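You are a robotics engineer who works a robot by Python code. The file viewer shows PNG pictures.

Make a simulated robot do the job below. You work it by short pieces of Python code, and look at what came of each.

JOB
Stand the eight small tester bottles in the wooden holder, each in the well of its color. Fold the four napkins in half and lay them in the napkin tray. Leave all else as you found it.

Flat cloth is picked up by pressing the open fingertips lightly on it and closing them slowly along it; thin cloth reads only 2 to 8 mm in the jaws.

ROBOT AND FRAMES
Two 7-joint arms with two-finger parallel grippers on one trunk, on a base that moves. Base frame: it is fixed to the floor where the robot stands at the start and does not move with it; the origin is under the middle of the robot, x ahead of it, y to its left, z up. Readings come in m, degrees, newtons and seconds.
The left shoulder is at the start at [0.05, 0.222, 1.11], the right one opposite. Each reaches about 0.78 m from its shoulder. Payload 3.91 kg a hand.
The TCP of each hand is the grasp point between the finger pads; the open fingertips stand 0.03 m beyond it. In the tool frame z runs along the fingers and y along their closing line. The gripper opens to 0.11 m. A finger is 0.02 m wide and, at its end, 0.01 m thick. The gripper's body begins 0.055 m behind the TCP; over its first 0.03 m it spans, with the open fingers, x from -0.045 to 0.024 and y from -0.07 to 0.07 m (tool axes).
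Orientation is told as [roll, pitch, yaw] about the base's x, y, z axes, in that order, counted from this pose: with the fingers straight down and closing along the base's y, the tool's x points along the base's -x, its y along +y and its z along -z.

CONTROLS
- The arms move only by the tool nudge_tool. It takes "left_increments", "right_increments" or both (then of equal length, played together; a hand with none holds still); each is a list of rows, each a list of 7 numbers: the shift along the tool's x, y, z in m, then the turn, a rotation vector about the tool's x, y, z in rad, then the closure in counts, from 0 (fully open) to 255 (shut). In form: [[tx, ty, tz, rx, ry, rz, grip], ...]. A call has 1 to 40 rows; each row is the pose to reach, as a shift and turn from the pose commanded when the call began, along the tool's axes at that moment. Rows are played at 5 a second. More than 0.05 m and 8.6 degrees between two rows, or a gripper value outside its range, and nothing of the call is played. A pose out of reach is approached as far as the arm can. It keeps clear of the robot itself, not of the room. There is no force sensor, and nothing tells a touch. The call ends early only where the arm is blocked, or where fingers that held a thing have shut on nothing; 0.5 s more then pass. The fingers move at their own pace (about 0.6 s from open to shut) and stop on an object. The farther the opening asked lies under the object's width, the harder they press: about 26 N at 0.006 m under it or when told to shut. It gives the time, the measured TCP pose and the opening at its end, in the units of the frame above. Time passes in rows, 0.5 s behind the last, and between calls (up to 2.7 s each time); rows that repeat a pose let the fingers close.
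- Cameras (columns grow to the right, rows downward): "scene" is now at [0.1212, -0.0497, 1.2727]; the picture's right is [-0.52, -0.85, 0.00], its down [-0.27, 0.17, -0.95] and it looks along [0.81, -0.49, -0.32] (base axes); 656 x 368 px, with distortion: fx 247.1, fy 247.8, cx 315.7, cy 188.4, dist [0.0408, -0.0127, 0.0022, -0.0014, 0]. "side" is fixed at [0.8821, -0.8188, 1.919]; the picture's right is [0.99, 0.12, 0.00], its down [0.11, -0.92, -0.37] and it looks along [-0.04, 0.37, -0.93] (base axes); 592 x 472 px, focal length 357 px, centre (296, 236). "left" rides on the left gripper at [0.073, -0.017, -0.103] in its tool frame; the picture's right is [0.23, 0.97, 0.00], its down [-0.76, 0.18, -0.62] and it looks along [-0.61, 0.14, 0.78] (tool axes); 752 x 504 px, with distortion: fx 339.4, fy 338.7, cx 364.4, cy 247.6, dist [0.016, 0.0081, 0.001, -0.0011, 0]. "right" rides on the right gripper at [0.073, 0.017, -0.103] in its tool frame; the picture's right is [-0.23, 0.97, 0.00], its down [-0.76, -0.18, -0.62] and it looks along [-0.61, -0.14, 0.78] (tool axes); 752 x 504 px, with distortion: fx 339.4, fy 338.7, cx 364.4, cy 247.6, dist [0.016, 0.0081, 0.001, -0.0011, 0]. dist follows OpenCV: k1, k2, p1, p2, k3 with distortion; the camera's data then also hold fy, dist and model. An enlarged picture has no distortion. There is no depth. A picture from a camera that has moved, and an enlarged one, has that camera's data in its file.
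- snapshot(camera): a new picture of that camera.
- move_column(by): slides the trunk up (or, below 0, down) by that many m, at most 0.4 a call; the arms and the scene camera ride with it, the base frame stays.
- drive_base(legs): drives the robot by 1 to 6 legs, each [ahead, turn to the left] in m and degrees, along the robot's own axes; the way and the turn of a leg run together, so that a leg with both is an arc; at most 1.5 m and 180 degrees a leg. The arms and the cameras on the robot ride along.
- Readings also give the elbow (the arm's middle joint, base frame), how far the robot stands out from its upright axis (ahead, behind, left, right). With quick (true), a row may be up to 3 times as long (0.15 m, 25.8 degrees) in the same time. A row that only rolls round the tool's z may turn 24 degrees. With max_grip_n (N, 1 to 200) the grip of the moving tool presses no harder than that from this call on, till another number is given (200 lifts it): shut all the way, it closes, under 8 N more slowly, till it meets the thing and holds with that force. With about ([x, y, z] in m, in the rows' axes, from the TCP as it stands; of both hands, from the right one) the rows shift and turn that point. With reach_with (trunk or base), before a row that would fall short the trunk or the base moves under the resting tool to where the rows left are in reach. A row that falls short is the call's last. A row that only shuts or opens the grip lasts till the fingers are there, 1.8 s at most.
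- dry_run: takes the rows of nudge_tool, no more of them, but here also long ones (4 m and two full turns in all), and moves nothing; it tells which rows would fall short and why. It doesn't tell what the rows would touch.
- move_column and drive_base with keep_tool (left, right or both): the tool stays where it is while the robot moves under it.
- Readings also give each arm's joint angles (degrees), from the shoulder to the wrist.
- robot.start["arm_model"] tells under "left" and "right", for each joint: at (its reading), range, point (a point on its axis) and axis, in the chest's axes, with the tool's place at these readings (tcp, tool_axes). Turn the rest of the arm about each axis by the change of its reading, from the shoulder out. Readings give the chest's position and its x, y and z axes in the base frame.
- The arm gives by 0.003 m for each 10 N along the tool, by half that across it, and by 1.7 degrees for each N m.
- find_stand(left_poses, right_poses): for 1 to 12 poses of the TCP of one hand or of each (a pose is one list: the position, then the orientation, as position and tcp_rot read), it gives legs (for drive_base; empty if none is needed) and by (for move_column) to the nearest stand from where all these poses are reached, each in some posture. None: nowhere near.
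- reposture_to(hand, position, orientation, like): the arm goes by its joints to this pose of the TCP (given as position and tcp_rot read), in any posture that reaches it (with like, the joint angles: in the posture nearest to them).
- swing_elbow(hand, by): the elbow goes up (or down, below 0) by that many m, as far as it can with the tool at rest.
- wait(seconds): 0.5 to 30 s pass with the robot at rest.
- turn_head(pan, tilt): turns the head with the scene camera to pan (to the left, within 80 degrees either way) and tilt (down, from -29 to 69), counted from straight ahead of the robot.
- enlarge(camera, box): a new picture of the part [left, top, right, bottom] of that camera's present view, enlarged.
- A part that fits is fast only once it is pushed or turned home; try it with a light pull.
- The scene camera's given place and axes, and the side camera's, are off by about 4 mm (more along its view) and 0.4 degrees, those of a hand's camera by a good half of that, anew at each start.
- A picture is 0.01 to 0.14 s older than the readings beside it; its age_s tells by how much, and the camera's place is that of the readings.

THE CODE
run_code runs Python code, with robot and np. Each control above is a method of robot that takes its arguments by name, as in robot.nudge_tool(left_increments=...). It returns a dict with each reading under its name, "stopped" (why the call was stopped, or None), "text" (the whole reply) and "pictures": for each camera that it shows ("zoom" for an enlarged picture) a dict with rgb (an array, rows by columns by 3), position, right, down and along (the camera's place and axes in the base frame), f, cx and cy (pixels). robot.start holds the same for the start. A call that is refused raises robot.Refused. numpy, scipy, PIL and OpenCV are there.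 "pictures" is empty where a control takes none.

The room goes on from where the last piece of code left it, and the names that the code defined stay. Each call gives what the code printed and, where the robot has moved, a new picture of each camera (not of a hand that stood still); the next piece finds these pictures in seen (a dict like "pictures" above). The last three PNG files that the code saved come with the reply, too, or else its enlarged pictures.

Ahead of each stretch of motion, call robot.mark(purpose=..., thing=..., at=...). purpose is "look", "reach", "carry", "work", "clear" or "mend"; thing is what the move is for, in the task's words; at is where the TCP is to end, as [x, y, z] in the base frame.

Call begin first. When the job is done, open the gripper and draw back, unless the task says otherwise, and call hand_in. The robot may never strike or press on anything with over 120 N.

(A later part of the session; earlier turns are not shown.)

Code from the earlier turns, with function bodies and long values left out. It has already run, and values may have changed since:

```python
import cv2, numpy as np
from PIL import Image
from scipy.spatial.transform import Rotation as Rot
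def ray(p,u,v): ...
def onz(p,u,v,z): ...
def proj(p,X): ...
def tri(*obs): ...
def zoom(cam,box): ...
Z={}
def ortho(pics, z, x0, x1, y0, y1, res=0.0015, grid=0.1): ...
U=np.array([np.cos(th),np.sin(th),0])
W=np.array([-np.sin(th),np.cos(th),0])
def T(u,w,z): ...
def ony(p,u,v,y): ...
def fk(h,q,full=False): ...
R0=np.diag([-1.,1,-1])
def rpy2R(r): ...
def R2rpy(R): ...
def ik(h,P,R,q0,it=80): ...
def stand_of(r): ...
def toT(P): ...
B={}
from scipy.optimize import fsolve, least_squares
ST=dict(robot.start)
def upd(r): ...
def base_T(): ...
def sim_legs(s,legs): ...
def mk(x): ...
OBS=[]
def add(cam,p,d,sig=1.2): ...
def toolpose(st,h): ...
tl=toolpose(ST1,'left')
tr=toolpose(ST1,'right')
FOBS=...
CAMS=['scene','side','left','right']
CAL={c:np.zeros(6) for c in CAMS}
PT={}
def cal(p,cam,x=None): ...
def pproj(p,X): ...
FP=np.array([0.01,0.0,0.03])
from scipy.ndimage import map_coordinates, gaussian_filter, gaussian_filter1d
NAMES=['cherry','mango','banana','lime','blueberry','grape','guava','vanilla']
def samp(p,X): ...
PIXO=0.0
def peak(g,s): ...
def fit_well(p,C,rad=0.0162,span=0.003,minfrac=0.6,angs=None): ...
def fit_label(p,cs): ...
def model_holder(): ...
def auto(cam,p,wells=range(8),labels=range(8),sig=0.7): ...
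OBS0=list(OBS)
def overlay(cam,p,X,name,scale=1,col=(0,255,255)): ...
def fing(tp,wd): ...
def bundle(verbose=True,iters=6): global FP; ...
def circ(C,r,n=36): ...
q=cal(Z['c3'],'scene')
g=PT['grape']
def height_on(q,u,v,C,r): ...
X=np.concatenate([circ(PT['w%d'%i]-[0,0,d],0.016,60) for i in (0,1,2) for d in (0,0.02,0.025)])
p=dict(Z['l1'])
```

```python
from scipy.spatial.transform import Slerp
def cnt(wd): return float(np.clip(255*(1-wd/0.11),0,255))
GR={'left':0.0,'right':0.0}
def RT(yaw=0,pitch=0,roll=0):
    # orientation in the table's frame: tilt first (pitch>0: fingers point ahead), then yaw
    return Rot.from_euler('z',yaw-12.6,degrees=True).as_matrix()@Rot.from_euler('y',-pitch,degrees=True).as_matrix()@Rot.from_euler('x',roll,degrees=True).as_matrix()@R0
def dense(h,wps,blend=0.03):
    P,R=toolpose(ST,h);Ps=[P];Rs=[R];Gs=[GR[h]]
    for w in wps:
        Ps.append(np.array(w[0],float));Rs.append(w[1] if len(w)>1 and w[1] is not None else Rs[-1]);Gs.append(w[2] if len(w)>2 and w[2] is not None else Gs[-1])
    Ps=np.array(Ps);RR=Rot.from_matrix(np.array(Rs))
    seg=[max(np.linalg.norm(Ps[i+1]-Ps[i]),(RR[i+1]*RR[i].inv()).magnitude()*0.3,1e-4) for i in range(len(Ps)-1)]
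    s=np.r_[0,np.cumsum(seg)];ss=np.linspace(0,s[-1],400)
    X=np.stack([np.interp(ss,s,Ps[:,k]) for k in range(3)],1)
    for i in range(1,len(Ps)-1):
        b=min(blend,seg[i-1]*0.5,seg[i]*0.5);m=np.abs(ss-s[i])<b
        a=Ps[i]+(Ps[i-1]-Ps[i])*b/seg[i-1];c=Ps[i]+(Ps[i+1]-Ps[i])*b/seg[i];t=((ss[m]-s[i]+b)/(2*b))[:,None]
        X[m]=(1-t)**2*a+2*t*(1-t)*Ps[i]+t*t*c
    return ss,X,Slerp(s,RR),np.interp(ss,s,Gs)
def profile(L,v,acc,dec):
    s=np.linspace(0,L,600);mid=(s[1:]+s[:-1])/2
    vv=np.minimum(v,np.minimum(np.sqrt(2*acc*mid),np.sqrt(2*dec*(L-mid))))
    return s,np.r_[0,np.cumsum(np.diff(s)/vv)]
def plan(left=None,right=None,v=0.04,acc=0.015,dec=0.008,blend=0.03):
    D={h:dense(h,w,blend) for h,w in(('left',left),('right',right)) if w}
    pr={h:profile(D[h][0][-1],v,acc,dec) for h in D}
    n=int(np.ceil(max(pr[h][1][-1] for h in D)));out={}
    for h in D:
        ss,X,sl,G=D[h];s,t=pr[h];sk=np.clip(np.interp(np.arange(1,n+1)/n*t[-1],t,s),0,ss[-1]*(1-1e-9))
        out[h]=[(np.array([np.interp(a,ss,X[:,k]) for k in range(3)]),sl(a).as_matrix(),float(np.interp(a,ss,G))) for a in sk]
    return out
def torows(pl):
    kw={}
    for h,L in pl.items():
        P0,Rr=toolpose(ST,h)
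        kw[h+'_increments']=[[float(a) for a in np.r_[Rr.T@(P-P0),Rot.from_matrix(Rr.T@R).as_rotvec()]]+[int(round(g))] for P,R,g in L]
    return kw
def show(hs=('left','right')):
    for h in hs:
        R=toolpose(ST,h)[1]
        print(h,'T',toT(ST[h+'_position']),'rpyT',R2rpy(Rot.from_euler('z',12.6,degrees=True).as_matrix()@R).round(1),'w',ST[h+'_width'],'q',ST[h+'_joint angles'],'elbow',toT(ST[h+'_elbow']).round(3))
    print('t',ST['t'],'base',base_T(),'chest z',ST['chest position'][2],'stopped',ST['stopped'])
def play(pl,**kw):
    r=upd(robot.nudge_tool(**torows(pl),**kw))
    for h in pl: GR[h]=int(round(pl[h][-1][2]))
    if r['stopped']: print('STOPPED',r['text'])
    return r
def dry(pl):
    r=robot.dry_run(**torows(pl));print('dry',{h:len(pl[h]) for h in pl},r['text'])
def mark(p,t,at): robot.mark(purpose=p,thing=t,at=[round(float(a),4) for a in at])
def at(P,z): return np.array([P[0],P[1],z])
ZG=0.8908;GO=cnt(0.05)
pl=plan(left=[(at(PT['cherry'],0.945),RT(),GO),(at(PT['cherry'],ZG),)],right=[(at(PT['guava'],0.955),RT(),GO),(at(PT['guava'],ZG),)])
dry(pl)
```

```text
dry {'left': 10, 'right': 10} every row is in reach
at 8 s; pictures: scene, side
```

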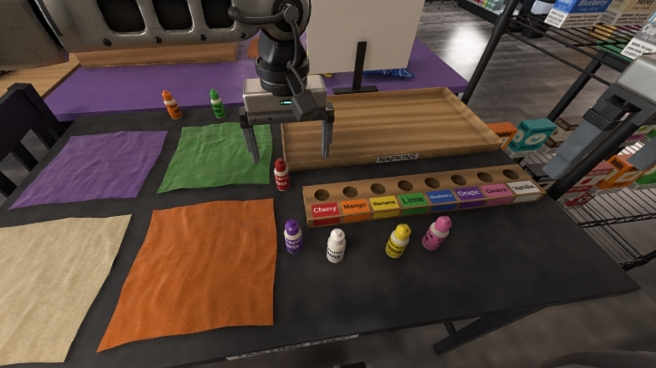

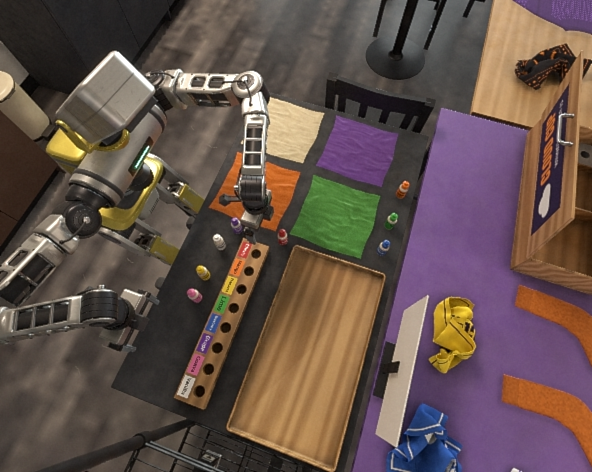

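```python
mark('reach','Cherry and Guava tester bottles',at(PT['guava'],ZG))
r=play(pl);show()
print(toT(PT['cherry']),toT(PT['guava']))
ZL=zoom('left',[270,90,480,290]);ZR=zoom('right',[250,90,460,290])
def bottle_pts(C,zb=0.8): return np.concatenate([circ([C[0],C[1],zb+z],r) for z,r in[(0.003,0.015),(0.0517,0.015),(0.076,0.0113),(0.085,0.0045)]])
overlay('left',ZL,np.r_[bottle_pts(PT['cherry']),fing(toolpose(ST,'left'),ST['left_width'])],'o1.png')
overlay('right',ZR,np.r_[bottle_pts(PT['guava']),fing(toolpose(ST,'right'),ST['right_width'])],'o2.png');
```

```text
left T [ 0.3109 -0.2052  0.8904] rpyT [-0.1  0.2  0.3] w 0.05 q [94.1, 7.6, -102.6, 68.4, -81.5, 80.3, -120.2] elbow [0.151 0.031 1.126]
right T [ 0.1227 -0.4781  0.8905] rpyT [-0.1  0.1 -0.1] w 0.05 q [-37.7, 126.2, 21.0, 132.1, -81.7, 55.5, -121.9] elbow [-0.02  -0.67   1.242]
t 10.9 base [-0.193  -0.2142  0.2   ] chest z 1.1092 stopped None
[ 0.3109 -0.2052  0.8851] [ 0.1225 -0.4775  0.8851]
at 11 s; pictures: scene, right, left, side, o1.png, o2.png
```

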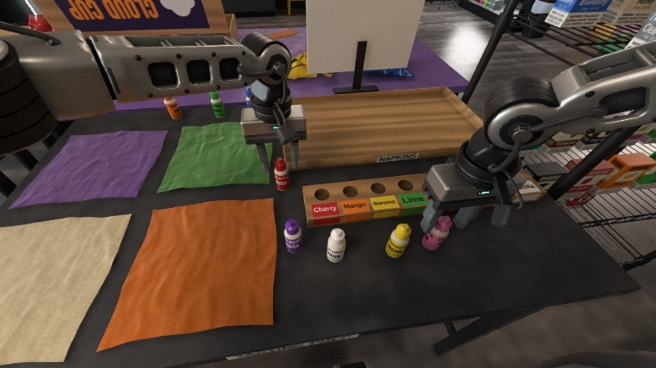

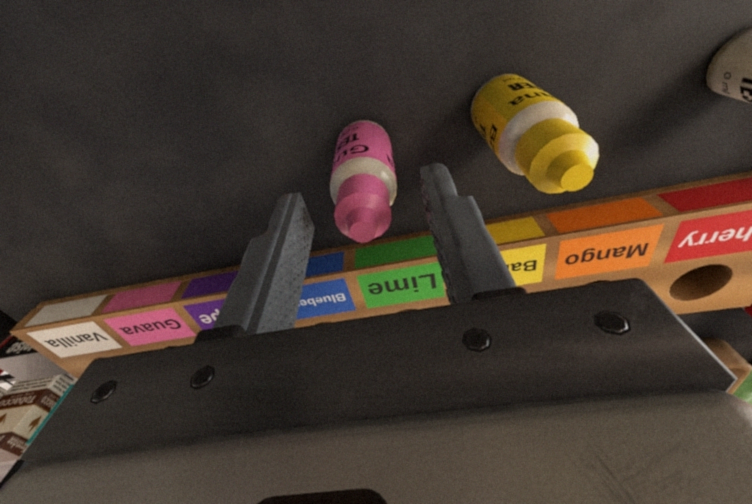

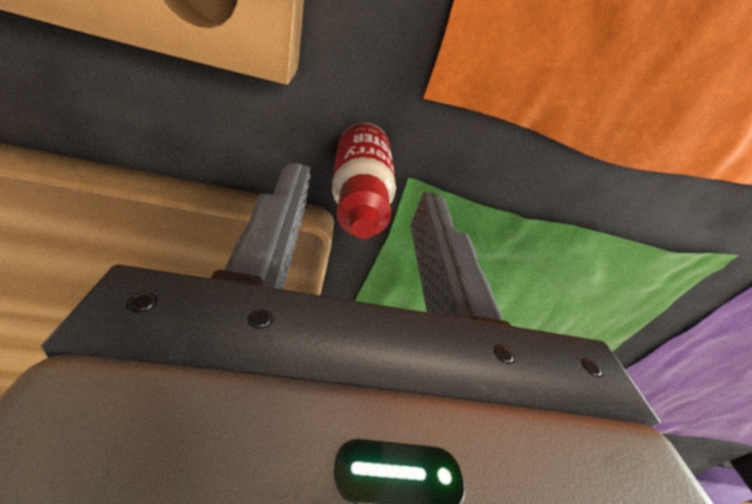

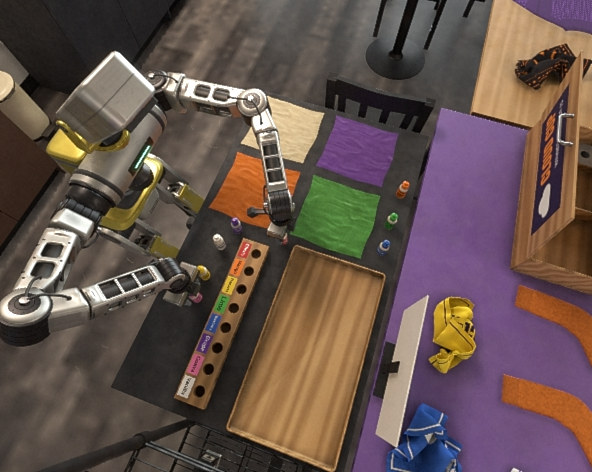

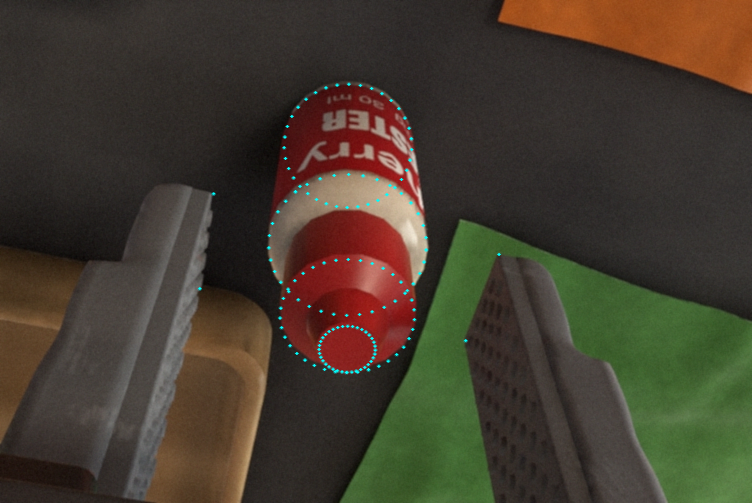

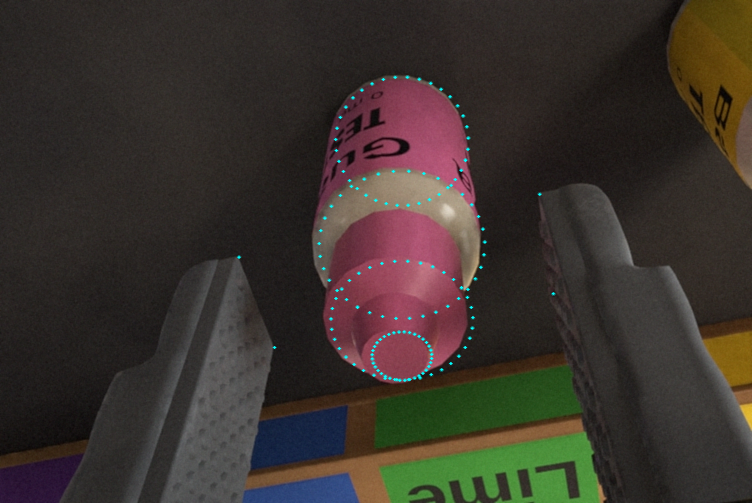

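```python
def hold(hs,g,n=1):
    return {h:[(toolpose(ST,h)[0],toolpose(ST,h)[1],g)]*n for h in hs}
mark('reach','Cherry and Guava tester bottles',ST['right_position'])
r=play(hold(['left','right'],255),max_grip_n=15);show()
if 0.018<ST['left_width']<0.032 and 0.018<ST['right_width']<0.032:
    mark('carry','Cherry and Guava tester bottles to their wells',at(PT['w6'],ZG+0.036))
    pl=plan(left=[(at(PT['cherry'],ZG+0.052),),(at(PT['w0'],ZG+0.052),),(at(PT['w0'],ZG+0.036),RT())],right=[(at(PT['guava'],ZG+0.055),),(at(PT['w6'],ZG+0.055),),(at(PT['w6'],ZG+0.036),RT())],blend=0.025)
    r=play(pl);show()
    ZL=zoom('left',[280,90,450,250]);ZR=zoom('right',[280,90,450,250])
    for h,p,wi,nm in(('left',ZL,0,'o1.png'),('right',ZR,6,'o2.png')):
        P,R=toolpose(ST,h)
        overlay(h,p,np.r_[bottle_pts(P,P[2]-(ZG-0.8)),circ(PT['w%d'%wi],0.016,60)],nm,1.5)
```

```text
left T [ 0.3109 -0.2053  0.8903] rpyT [-0.1  0.2 -0.1] w 0.0216 q [94.0, 7.6, -102.6, 68.4, -81.5, 80.3, -120.6] elbow [0.151 0.031 1.126]
right T [ 0.1226 -0.4776  0.8907] rpyT [ 0.   0.1 -0.1] w 0.0216 q [-37.7, 126.3, 21.1, 132.2, -81.7, 55.5, -121.8] elbow [-0.02  -0.67   1.242]
t 12.7 base [-0.193  -0.2142  0.2   ] chest z 1.1092 stopped None
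left T [ 0.2488 -0.2863  0.9264] rpyT [-0.2 -0.2 -0.2] w 0.0216 q [98.5, -1.5, -100.4, 73.5, -78.9, 82.2, -106.7] elbow [ 0.147 -0.017  1.151]
right T [ 0.251  -0.6582  0.9275] rpyT [-0.1  0.1 -0.1] w 0.0216 q [-44.3, 121.5, 24.0, 85.8, -64.5, 68.9, -170.7] elbow [-0.019 -0.684  1.214]
t 15.6 base [-0.193  -0.2142  0.2   ] chest z 1.1103 stopped None
at 16 s; pictures: scene, right, left, side, o1.png, o2.png
```

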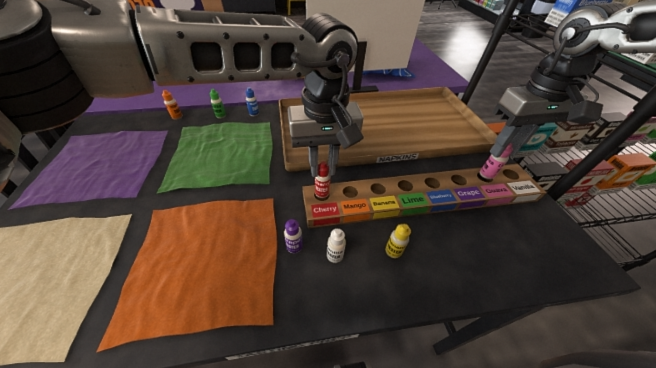

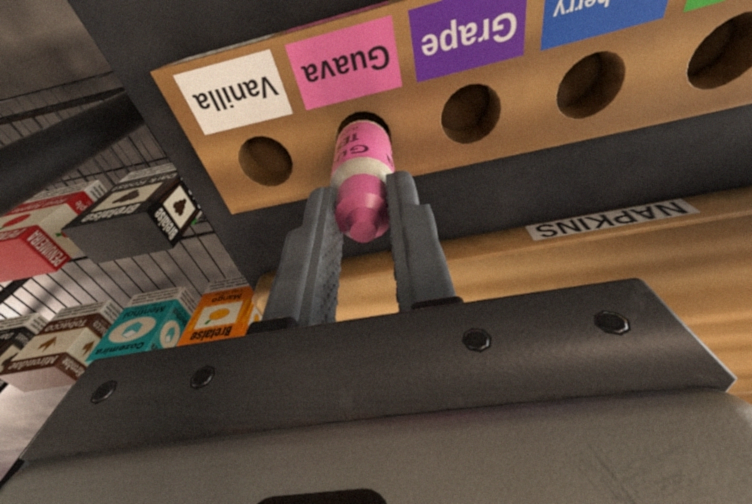

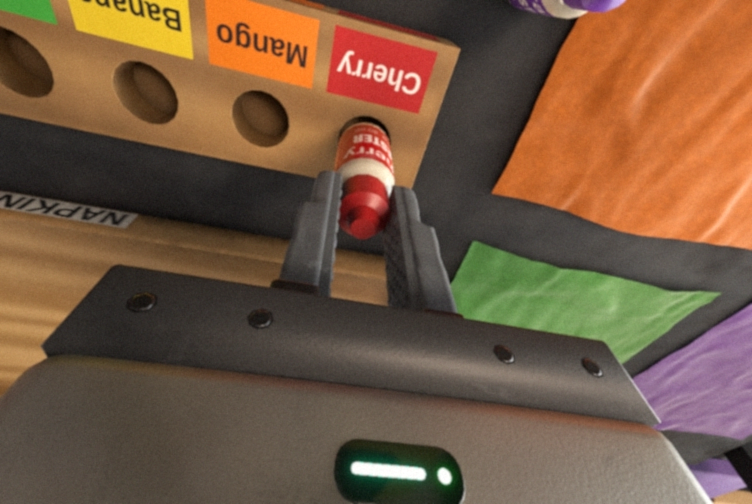

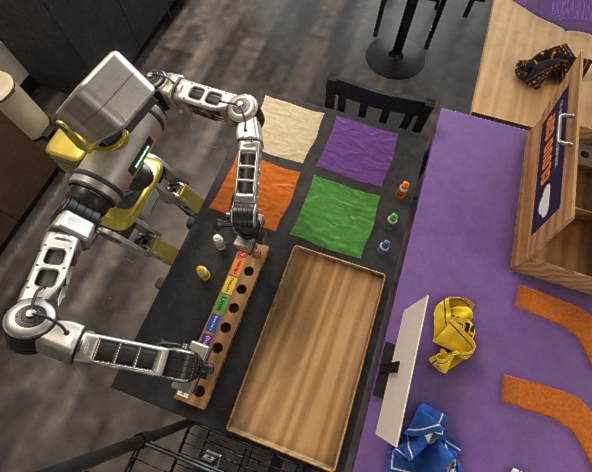

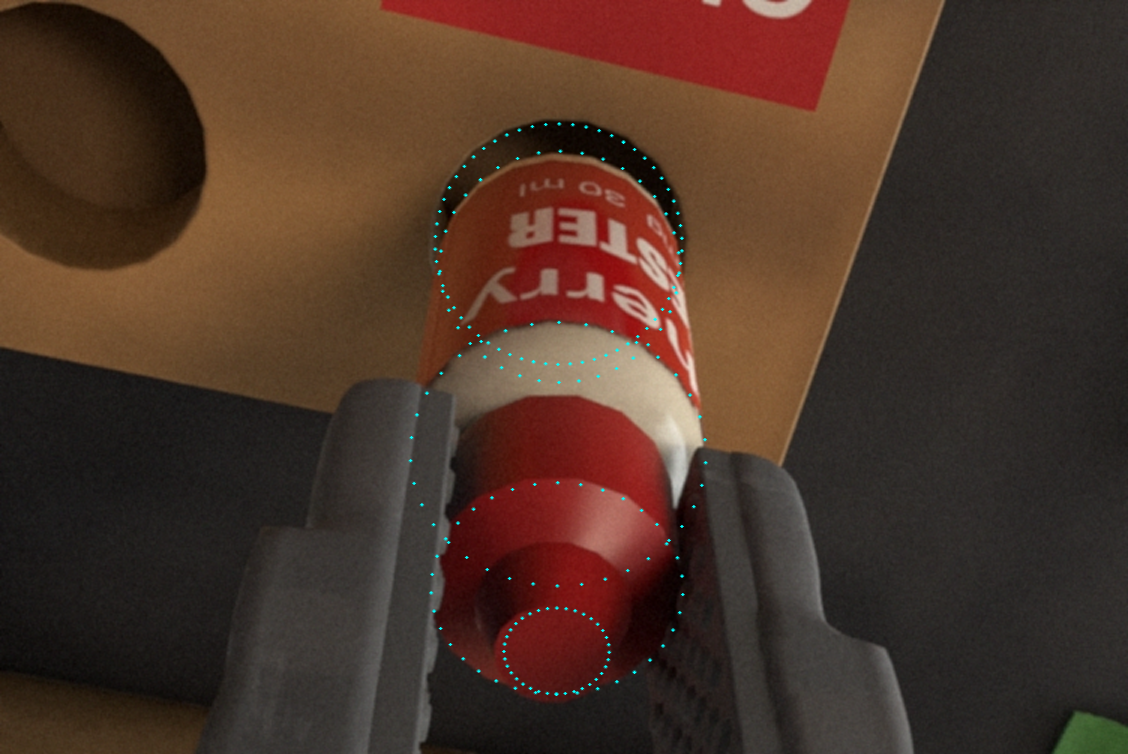

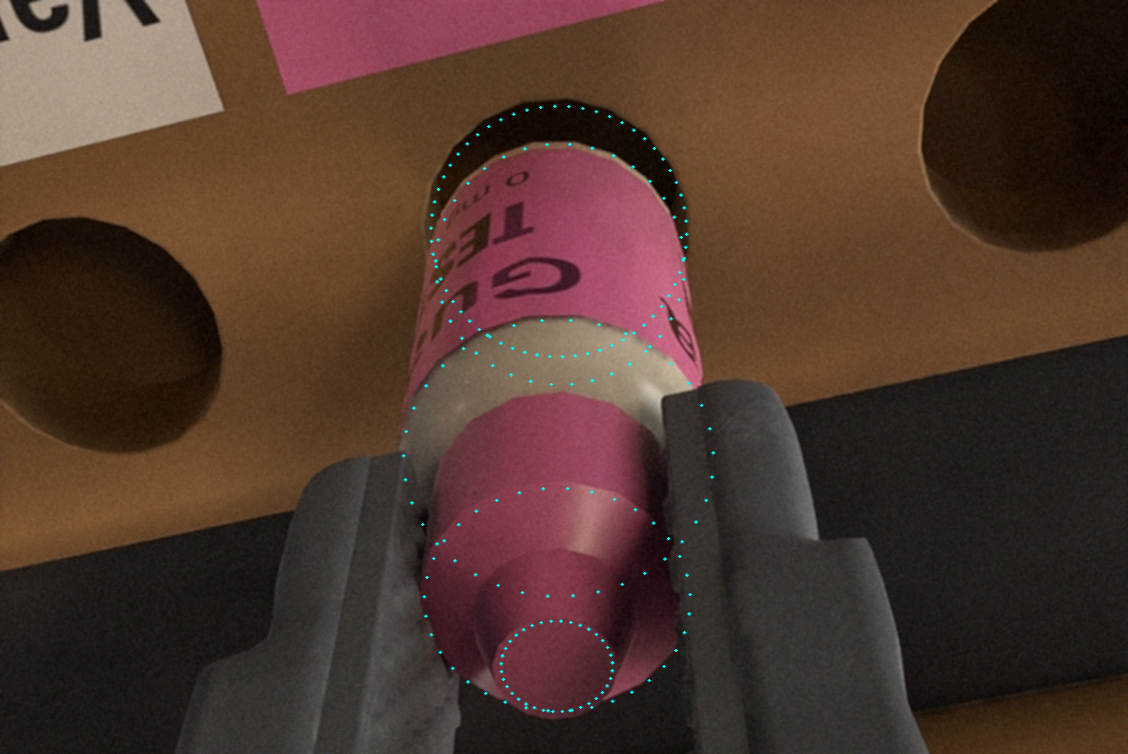

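```python
ZS=ZG+0.0065
mark('carry','Cherry and Guava tester bottles into their wells',at(PT['w6'],ZS))
a=PT['w0']-0.0005*U;b=PT['w6']-0.0004*U
pl=plan(left=[(at(a,ZG+0.032),RT()),(at(a,ZS),)],right=[(at(b,ZG+0.032),RT()),(at(b,ZS),)],v=0.008,acc=0.004,dec=0.003,blend=0.002)
r=play(pl);show()
def check(h,wi,nm,zb=None,off=None):
    p=zoom(h,[280,90,450,250]);P,R=toolpose(ST,h)
    overlay(h,p,np.r_[bottle_pts(P,P[2]-(ZG-0.8) if zb is None else zb),circ(PT['w%d'%wi],0.016,60)],nm,1.2);return p
check('left',0,'o1.png');check('right',6,'o2.png');
```

```text
left T [ 0.2491 -0.2866  0.8985] rpyT [ 0.3 -0.3  0.3] w 0.0216 q [95.8, -2.3, -102.4, 72.8, -81.0, 80.0, -106.1] elbow [ 0.149 -0.021  1.136]
right T [ 0.2501 -0.658   0.8987] rpyT [-0.1  0.   0.4] w 0.0216 q [-48.4, 121.5, 23.8, 85.9, -65.2, 64.6, -170.9] elbow [-0.013 -0.683  1.205]
t 17.2 base [-0.193  -0.2142  0.2   ] chest z 1.1105 stopped None
at 17 s; pictures: scene, right, left, side, o1.png, o2.png
```

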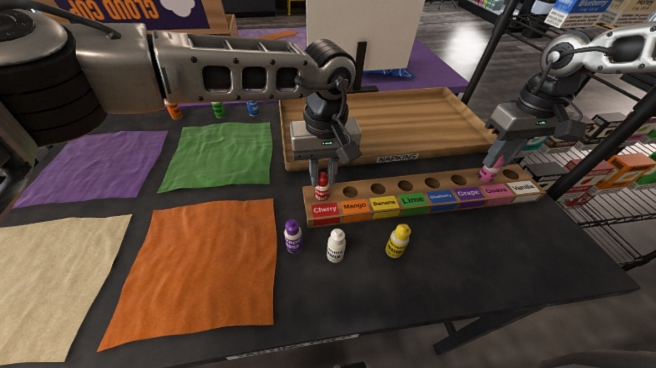

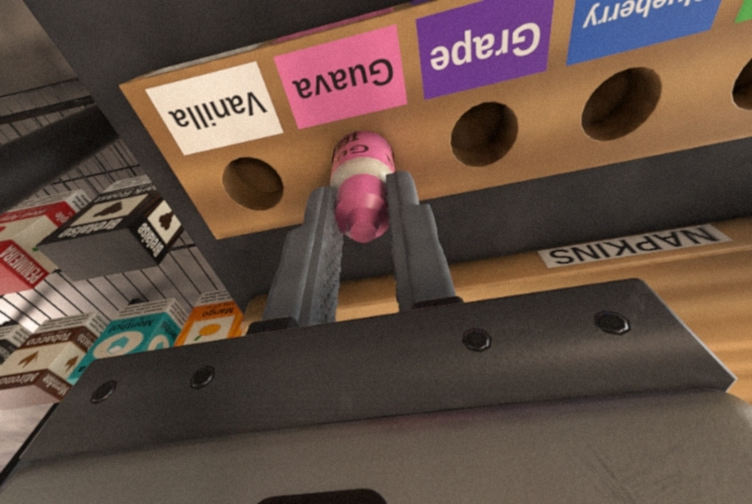

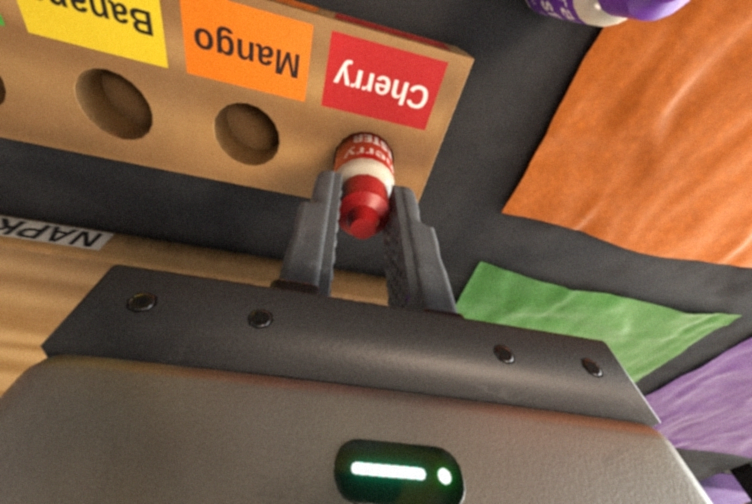

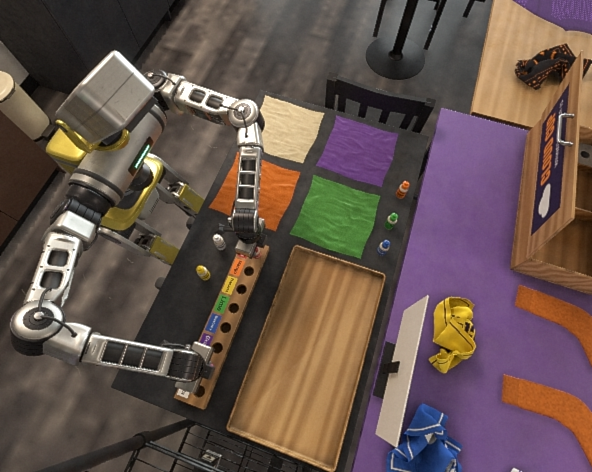

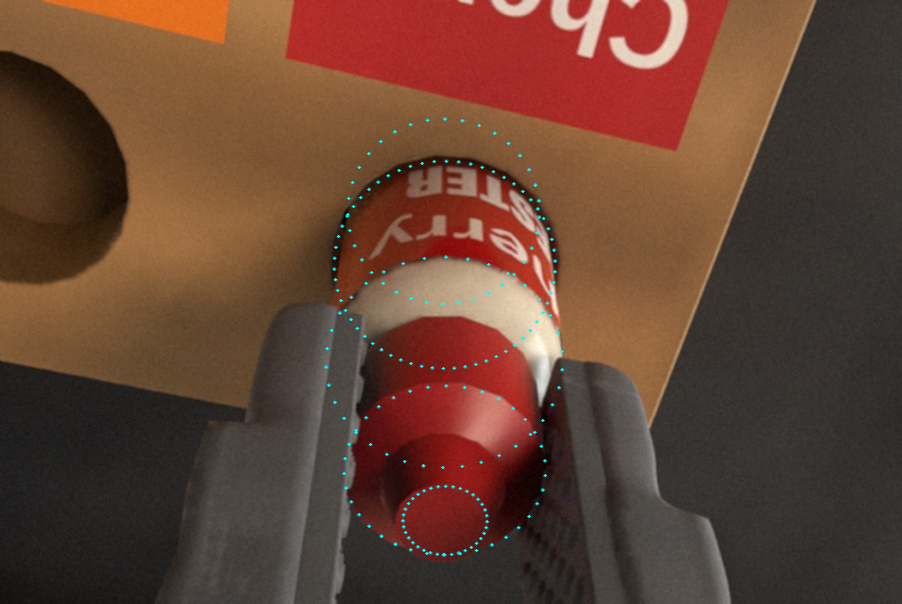

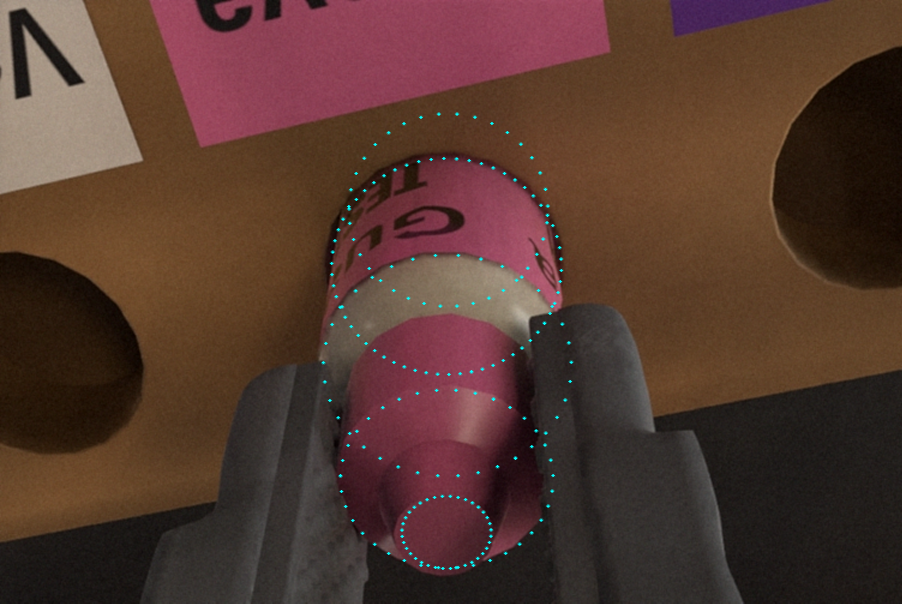

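```python
CMD={h:(pl[h][-1][0],pl[h][-1][1]) for h in pl}
USE={'left':True,'right':True}
def cur(h): return CMD[h] if USE[h] else toolpose(ST,h)
_dense=dense
def dense(h,wps,blend=0.03):
    P,R=cur(h);Ps=[P];Rs=[R];Gs=[GR[h]]
    for w in wps:
        Ps.append(np.array(w[0],float));Rs.append(w[1] if len(w)>1 and w[1] is not None else Rs[-1]);Gs.append(w[2] if len(w)>2 and w[2] is not None else Gs[-1])
    Ps=np.array(Ps);RR=Rot.from_matrix(np.array(Rs))
    seg=[max(np.linalg.norm(Ps[i+1]-Ps[i]),(RR[i+1]*RR[i].inv()).magnitude()*0.3,1e-4) for i in range(len(Ps)-1)]
    s=np.r_[0,np.cumsum(seg)];ss=np.linspace(0,s[-1],400)
    X=np.stack([np.interp(ss,s,Ps[:,k]) for k in range(3)],1)
    for i in range(1,len(Ps)-1):
        b=min(blend,seg[i-1]*0.5,seg[i]*0.5);m=np.abs(ss-s[i])<b
        a=Ps[i]+(Ps[i-1]-Ps[i])*b/seg[i-1];c=Ps[i]+(Ps[i+1]-Ps[i])*b/seg[i];t=((ss[m]-s[i]+b)/(2*b))[:,None]
        X[m]=(1-t)**2*a+2*t*(1-t)*Ps[i]+t*t*c
    return ss,X,Slerp(s,RR),np.interp(ss,s,Gs)
def torows(pl):
    kw={}
    for h,L in pl.items():
        P0,Rr=cur(h)
        kw[h+'_increments']=[[float(a) for a in np.r_[Rr.T@(P-P0),Rot.from_matrix(Rr.T@R).as_rotvec()]]+[int(round(g))] for P,R,g in L]
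    return kw
def play(pl,**kw):
    r=upd(robot.nudge_tool(**torows(pl),**kw))
    for h in pl:
        GR[h]=int(round(pl[h][-1][2]));CMD[h]=(pl[h][-1][0],pl[h][-1][1]);USE[h]=not r['stopped']
        e=toolpose(ST,h)[0]-CMD[h][0];print('  lag',h,(np.array([e@U,e@W,e[2]])*1000).round(1))
    if r['stopped']: print('STOPPED',r['text'])
    return r
def hold(hs,g,n=1): return {h:[(cur(h)[0],cur(h)[1],g)]*n for h in hs}
GREL=cnt(0.042)
mark('clear','Cherry and Guava tester bottles',ST['right_position'])
play(hold(['left','right'],GREL))
mark('reach','Banana tester bottle',at(PT['banana'],ZG))
pl=plan(left=[(at(PT['w0'],0.965),),(T(0.42,-0.12,0.96),RT(0,35),GO)],right=[(at(PT['w6'],0.96),),(at(PT['banana'],0.955),RT(),GO),(at(PT['banana'],ZG),)])
dry(pl)
play(pl);show()
def checkgrasp(h,n,nm):
    p=zoom(h,[260,90,470,290]);overlay(h,p,np.r_[bottle_pts(PT[n]),fing(toolpose(ST,h),ST[h+'_width'])],nm);return p
checkgrasp('right','banana','o1.png');
```

```text
lag left [ 0.5 -0.1  0.1]
  lag right [-0.2  0.4 -0.8]
dry {'left': 15, 'right': 15} every row is in reach
  lag left [-0.2  0.8  0.9]
  lag right [-0.7 -0.5 -0.7]
left T [ 0.4198 -0.1192  0.9609] rpyT [  0.3 -34.9   0.2] w 0.0506 q [103.3, 21.0, -109.3, 79.4, -107.4, 61.2, -113.4] elbow [0.132 0.099 1.169]
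right T [ 0.1162 -0.4027  0.8901] rpyT [-0.   0.1  0.4] w 0.0506 q [-48.5, 138.8, 35.5, 133.9, -81.9, 52.9, -105.3] elbow [ 0.038 -0.622  1.252]
t 21.3 base [-0.193  -0.2142  0.2   ] chest z 1.1104 stopped None
at 21 s; pictures: scene, right, left, side, o1.png
```

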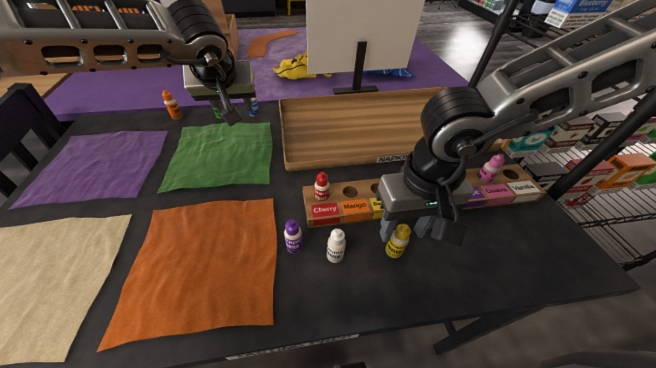

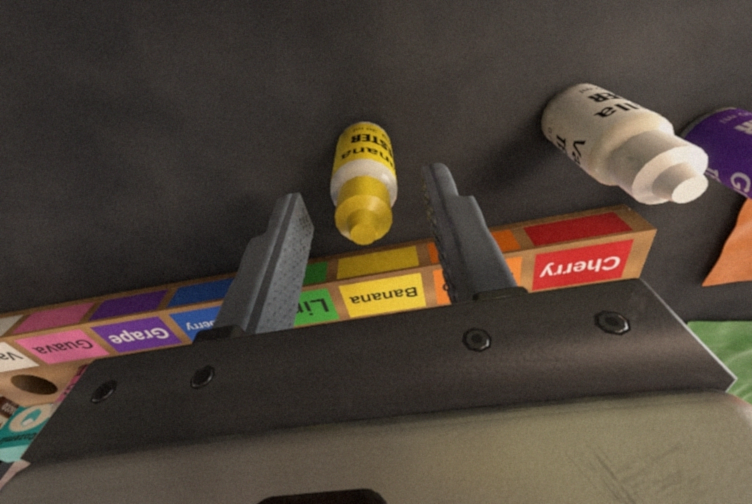

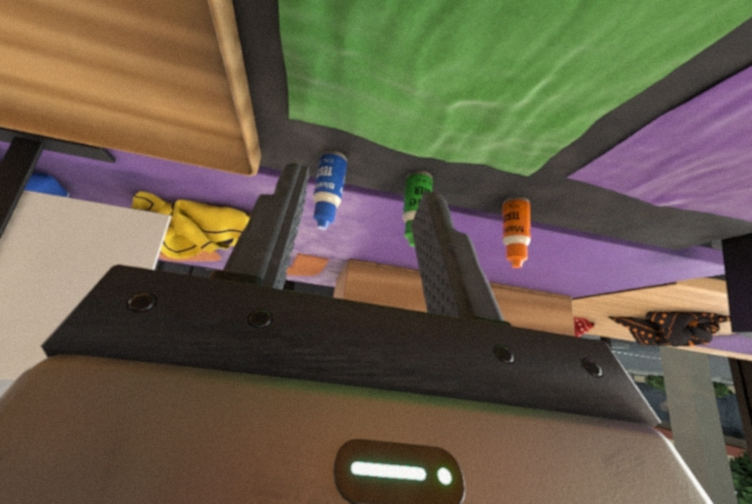

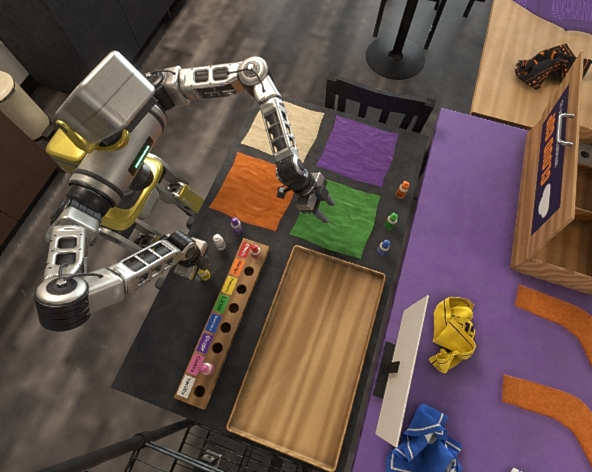

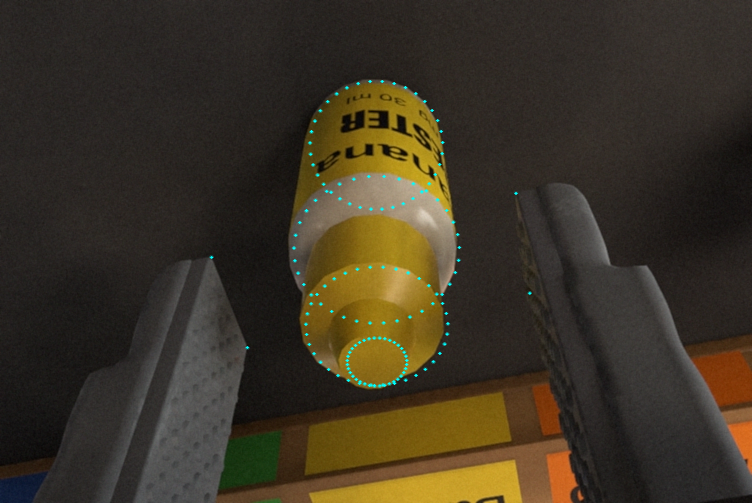

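```python
HELD={}
def grip(h,n):
    mark('reach',n.capitalize()+' tester bottle',ST[h+'_position'])
    play(hold([h],255),max_grip_n=15)
    P,R=toolpose(ST,h);b=R.T@(at(PT[n],0.8)-P);b[1]=0
    HELD[h]=(b,R.T@np.array([0,0,1.]));print('width',ST[h+'_width'],'bottom in tool',b)
    return 0.018<ST[h+'_width']<0.026
def tcp_for(h,C,zb,R): return at(C,zb)-R@HELD[h][0]
def check(h,wi,nm,box=[280,90,450,250]):
    p=zoom(h,box);P,R=toolpose(ST,h);b=P+R@HELD[h][0]
    print('bottle bottom - well',((toT(b)-toT(PT['w%d'%wi]))*1000).round(1))
    overlay(h,p,np.r_[bottle_pts(b,b[2]),circ(PT['w%d'%wi],0.016,60)],nm,1.3);return p
def carry(h,n,R,zc=0.857,via=[],dry_=False):
    wi=NAMES.index(n);C=PT['w%d'%wi];P,Rn=cur(h);b=P+Rn@HELD[h][0]
    wps=[(tcp_for(h,b,zc,Rn),Rn)]+via+[(tcp_for(h,C,zc,R),R),(tcp_for(h,C,0.836,R),R)]
    pl=plan(**{h:wps},blend=0.025)
    if dry_: return dry(pl)
    mark('carry',n.capitalize()+' tester bottle to its well',wps[-1][0]);play(pl);show([h]);check(h,wi,'o1.png')
def insert(h,n,du=0,dw=0):
    wi=NAMES.index(n);C=PT['w%d'%wi]+du*U+dw*W;R=cur(h)[1]
    wps=[(tcp_for(h,C,0.832,R),R),(tcp_for(h,C,0.8065,R),R)]
    mark('carry',n.capitalize()+' tester bottle into its well',wps[-1][0])
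    play(plan(**{h:wps},v=0.008,acc=0.004,dec=0.003,blend=0.002));show([h]);check(h,wi,'o1.png')
if grip('right','banana'): carry('right','banana',RT())
```

```text
lag right [-0.6 -0.3 -0.7]
width 0.0215 bottom in tool [-0.0006  0.      0.0901]
  lag right [-0.6  0.1 -0.1]
right T [ 0.2486 -0.4102  0.926 ] rpyT [-0.  -0.3  0.4] w 0.0215 q [-54.4, 144.8, 42.5, 103.3, -64.9, 61.6, -130.8] elbow [ 0.067 -0.595  1.245]
t 25.2 base [-0.193  -0.2142  0.2   ] chest z 1.1104 stopped None
bottle bottom - well [-0.2  0.1  5.9]
at 25 s; pictures: scene, right, side, o1.png
```

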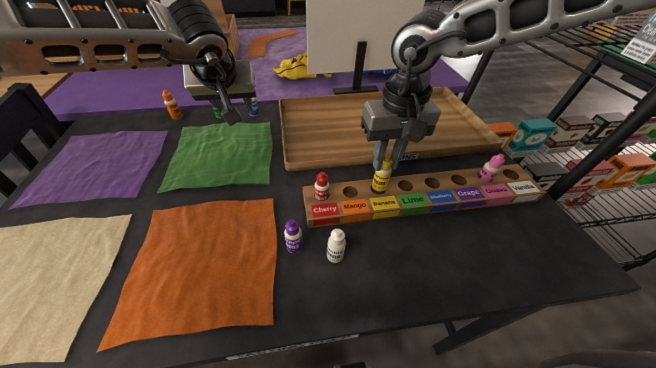

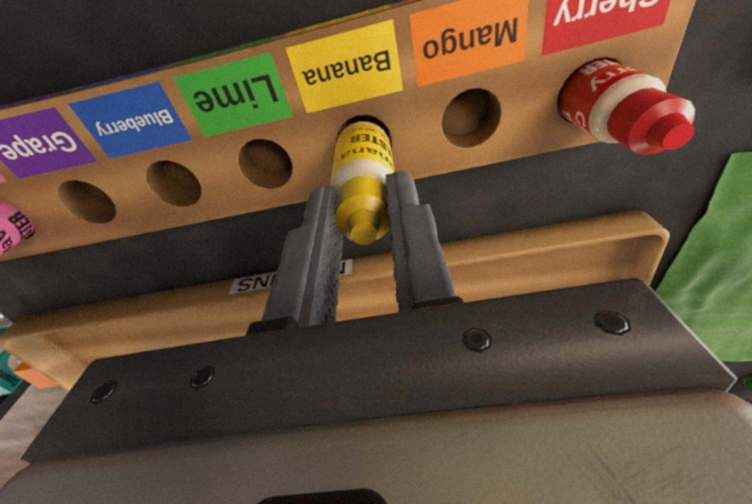

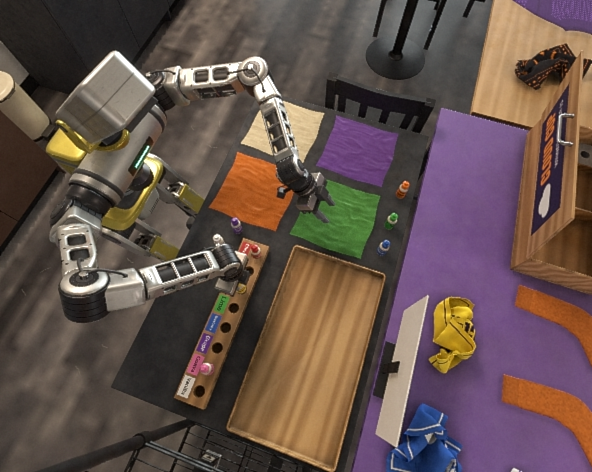

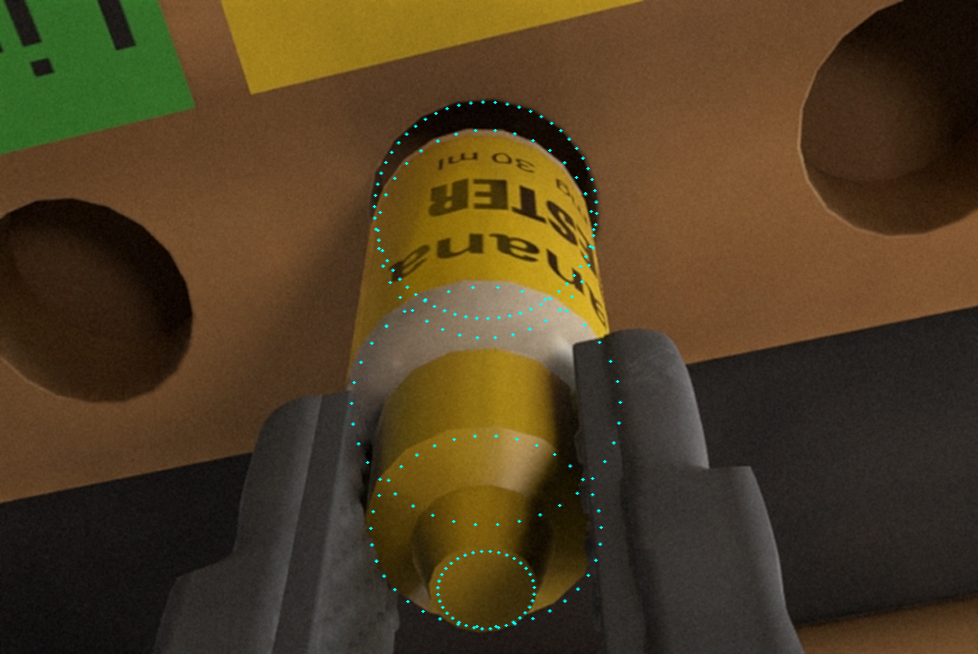

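```python
insert('right','banana')
def nextplan(h,n,R,tcp=None,via=[],up=0.96):
    P,Rn=cur(h);tcp=at(PT[n],ZG) if tcp is None else tcp
    return plan(**{h:[(at(P,up),Rn)]+via+[(at(tcp,up-0.005),R,GO),(tcp,R)]})
dry(nextplan('right','vanilla',RT()))
```

```text
lag right [-0.6  0.4  1.6]
right T [ 0.2486 -0.4098  0.8982] rpyT [ 0.  -0.3  0.3] w 0.0215 q [-57.6, 145.8, 41.0, 103.1, -67.2, 57.9, -129.6] elbow [ 0.076 -0.591  1.234]
t 26.6 base [-0.193  -0.2142  0.2   ] chest z 1.1104 stopped None
bottle bottom - well [ -0.1   0.4 -21.9]
dry {'right': 12} right hand would fall short: row 8, 9, 10, 11, 12 (row 8: joint 1, 2 at its end (1 is at the shoulder); short by 0.012 m and 0.0 degrees; another posture of the arm reaches the last pose; with reach_with the robot looks for a place from which the rows are in reach)
at 27 s; pictures: scene, right, side, o1.png
```

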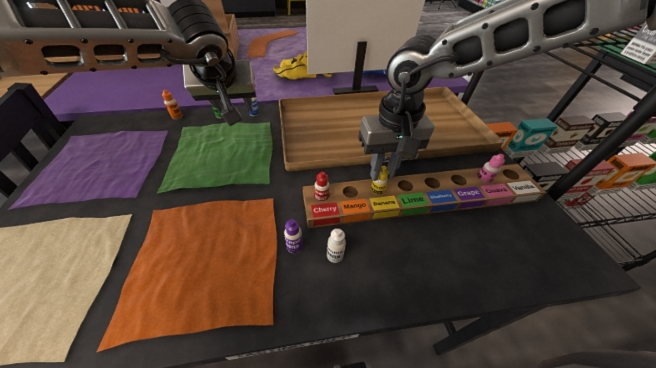

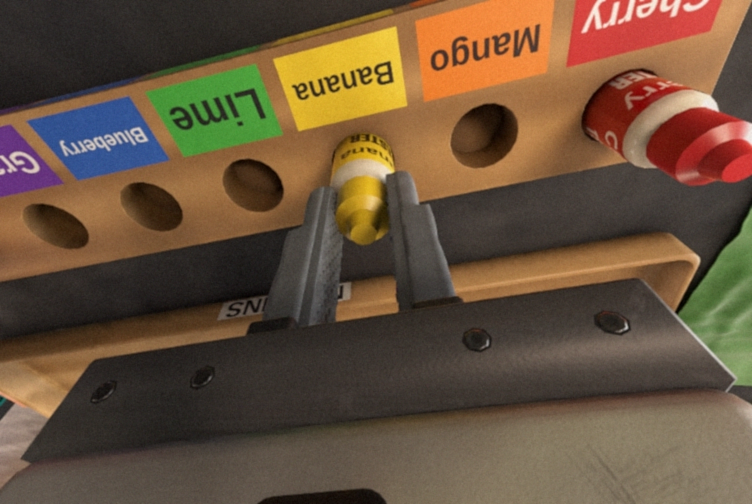

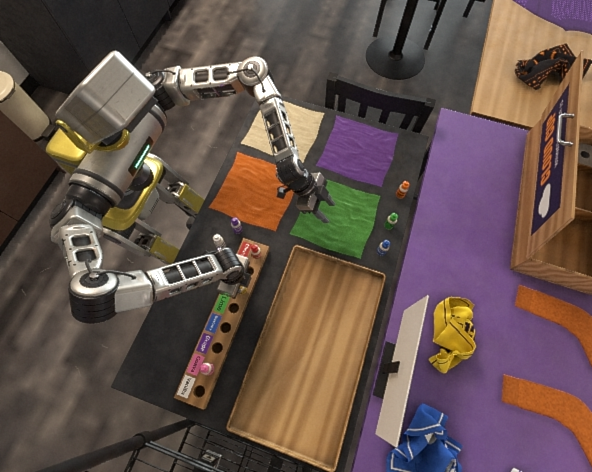

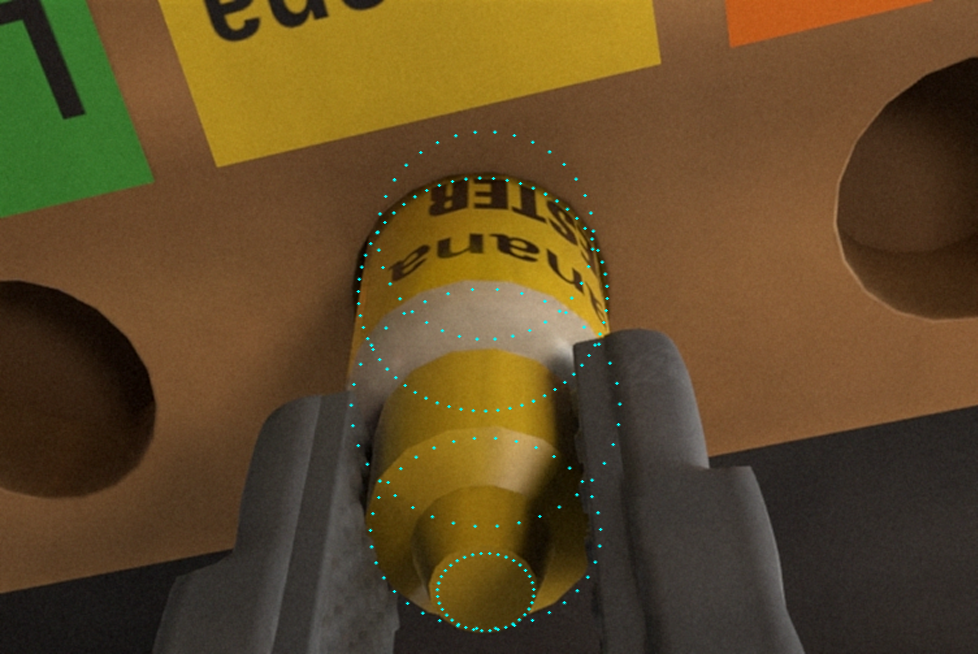

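```python
def chest(st=None):
    st=st or ST;return np.array(st['chest position']),np.array(st['chest axes']).T
def chestT(u,w,hd=0,z=1.11): return T(u,w,z),Rot.from_euler('z',hd-12.6,degrees=True).as_matrix()
def ikb(h,P,R,q0,ch=None):
    c,A=ch or chest();return ik(h,A.T@(P-c),A.T@R,q0)
def fkb(h,q,ch=None):
    c,A=ch or chest();P,R,pts,_=fk(h,q,True);return c+A@P,A@R,c+pts@A.T
Rn=cur('right')[1]
qa,e=ikb('right',at(cur('right')[0],0.99),Rn,ST['right_joint angles']);print(qa.round(),e)
for q0 in ([100,40,-100,120,-76,86,-108],[70,50,-60,120,-76,86,-108],[40,50,-40,120,-76,86,-108]):
    qb,e=ikb('right',at(PT['vanilla'],0.99),RT(),q0);print('target',qb.round(),e,toT(fkb('right',qb)[2][3]))
    for t in np.linspace(0,1,7):
        P,R,pts=fkb('right',qa+(qb-qa)*t);print('   ',toT(P).round(3),'z axis',R[:,2].round(2),'elbow',toT(pts[3]).round(2))
    q=qb
    for nm,P,R in[('van',at(PT['vanilla'],ZG),RT()),('w7',at(PT['w7'],ZG),RT(-25)),('grape',at(PT['grape'],ZG),RT()),('w5',at(PT['w5'],ZG),RT())]:
        q,e=ikb('right',P,R,q);print('  ',nm,q.round(),round(e,4),toT(fkb('right',q)[2][3]).round(2))
```

```text
[ -48.  144.   45.  101.  -59.   70. -134.] 0.00017972451911587803
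target [109.  33. -94. 123. -74.  86. -90.] 7.370639516559916e-06 [ 0.1012 -0.579   1.192 ]
    [ 0.249 -0.41   0.99 ] z axis [ 0.  0. -1.] elbow [ 0.05 -0.6   1.27]
    [ 0.222 -0.563  1.036] z axis [ 0.11 -0.02 -0.99] elbow [-0.06 -0.67  1.27]
    [ 0.177 -0.61   1.01 ] z axis [ 0.2   0.17 -0.97] elbow [-0.13 -0.72  1.2 ]
    [ 0.172 -0.549  0.97 ] z axis [ 0.22  0.43 -0.88] elbow [-0.12 -0.73  1.11]
    [ 0.177 -0.43   0.97 ] z axis [ 0.11  0.56 -0.82] elbow [-0.04 -0.71  1.06]
    [ 0.152 -0.325  0.989] z axis [-0.04  0.43 -0.9 ] elbow [ 0.05 -0.65  1.09]
    [ 0.123 -0.291  0.99 ] z axis [ 0. -0. -1.] elbow [ 0.1  -0.58  1.19]
   van [  98.   32. -105.  125.  -90.   78.  -87.] 0.0 [ 0.12 -0.57  1.14]
   w7 [ 101.   71. -111.   74.  -84.   81. -153.] 0.0 [-0.03 -0.71  1.12]
   grape [  98.   16. -103.  110.  -87.   77.  -88.] 0.0001 [ 0.14 -0.5   1.14]
   w5 [ 102.   67. -111.   94.  -86.   80. -154.] 0.0 [-0.01 -0.7   1.13]
target [ 86.  30. -71. 123. -83. 106. -87.] 4.665024524897005e-07 [ 0.1197 -0.5682  1.0983]
    [ 0.249 -0.41   0.99 ] z axis [ 0.  0. -1.] elbow [ 0.05 -0.6   1.27]
    [ 0.218 -0.559  1.028] z axis [ 0.06 -0.03 -1.  ] elbow [-0.05 -0.67  1.26]
    [ 0.166 -0.613  1.002] z axis [ 0.09  0.13 -0.99] elbow [-0.12 -0.72  1.19]
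    [ 0.15  -0.569  0.956] z axis [ 0.09  0.35 -0.93] elbow [-0.12 -0.73  1.1 ]
    [ 0.157 -0.467  0.944] z axis [-0.    0.46 -0.89] elbow [-0.05 -0.71  1.03]
    [ 0.149 -0.36   0.966] z axis [-0.09  0.35 -0.93] elbow [ 0.04 -0.65  1.03]
    [ 0.123 -0.291  0.99 ] z axis [ 0. -0. -1.] elbow [ 0.12 -0.57  1.1 ]
   van [  75.   33.  -81.  125. -100.   98.  -89.] 0.0 [ 0.11 -0.58  1.05]
   w7 [  74.   72.  -75.   74.  -95.   89. -153.] 0.0 [-0.04 -0.71  1.09]
   grape [  76.   17.  -82.  110. -101.   98.  -89.] 0.0001 [ 0.14 -0.5   1.04]
   w5 [  75.   68.  -76.   94.  -96.   90. -155.] 0.0 [-0.02 -0.7   1.08]
target [ 79.  28. -64. 123. -87. 113. -86.] 3.337900536173523e-06 [ 0.1218 -0.5567  1.0664]
    [ 0.249 -0.41   0.99 ] z axis [ 0.  0. -1.] elbow [ 0.05 -0.6   1.27]
    [ 0.216 -0.558  1.026] z axis [ 0.04 -0.03 -1.  ] elbow [-0.05 -0.67  1.26]
    [ 0.162 -0.614  0.998] z axis [ 0.05  0.12 -0.99] elbow [-0.12 -0.72  1.19]
    [ 0.143 -0.574  0.95 ] z axis [ 0.04  0.33 -0.94] elbow [-0.12 -0.73  1.09]
    [ 0.149 -0.476  0.935] z axis [-0.04  0.44 -0.9 ] elbow [-0.06 -0.7   1.02]
    [ 0.146 -0.369  0.958] z axis [-0.12  0.33 -0.94] elbow [ 0.04 -0.64  1.01]
    [ 0.123 -0.291  0.99 ] z axis [ 0. -0. -1.] elbow [ 0.12 -0.56  1.07]
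   van [  67.   31.  -73.  125. -104.  104.  -91.] 0.0 [ 0.1  -0.57  1.01]
   w7 [  66.   71.  -62.   74.  -99.   92. -153.] 0.0 [-0.04 -0.71  1.07]
   grape [  69.   16.  -75.  110. -106.  105.  -91.] 0.0001 [ 0.13 -0.5   1.01]
   w5 [  66.   66.  -65.   94.  -99.   94. -155.] 0.0 [-0.02 -0.7   1.06]
at 27 s; pictures: none, as the robot has not moved
```

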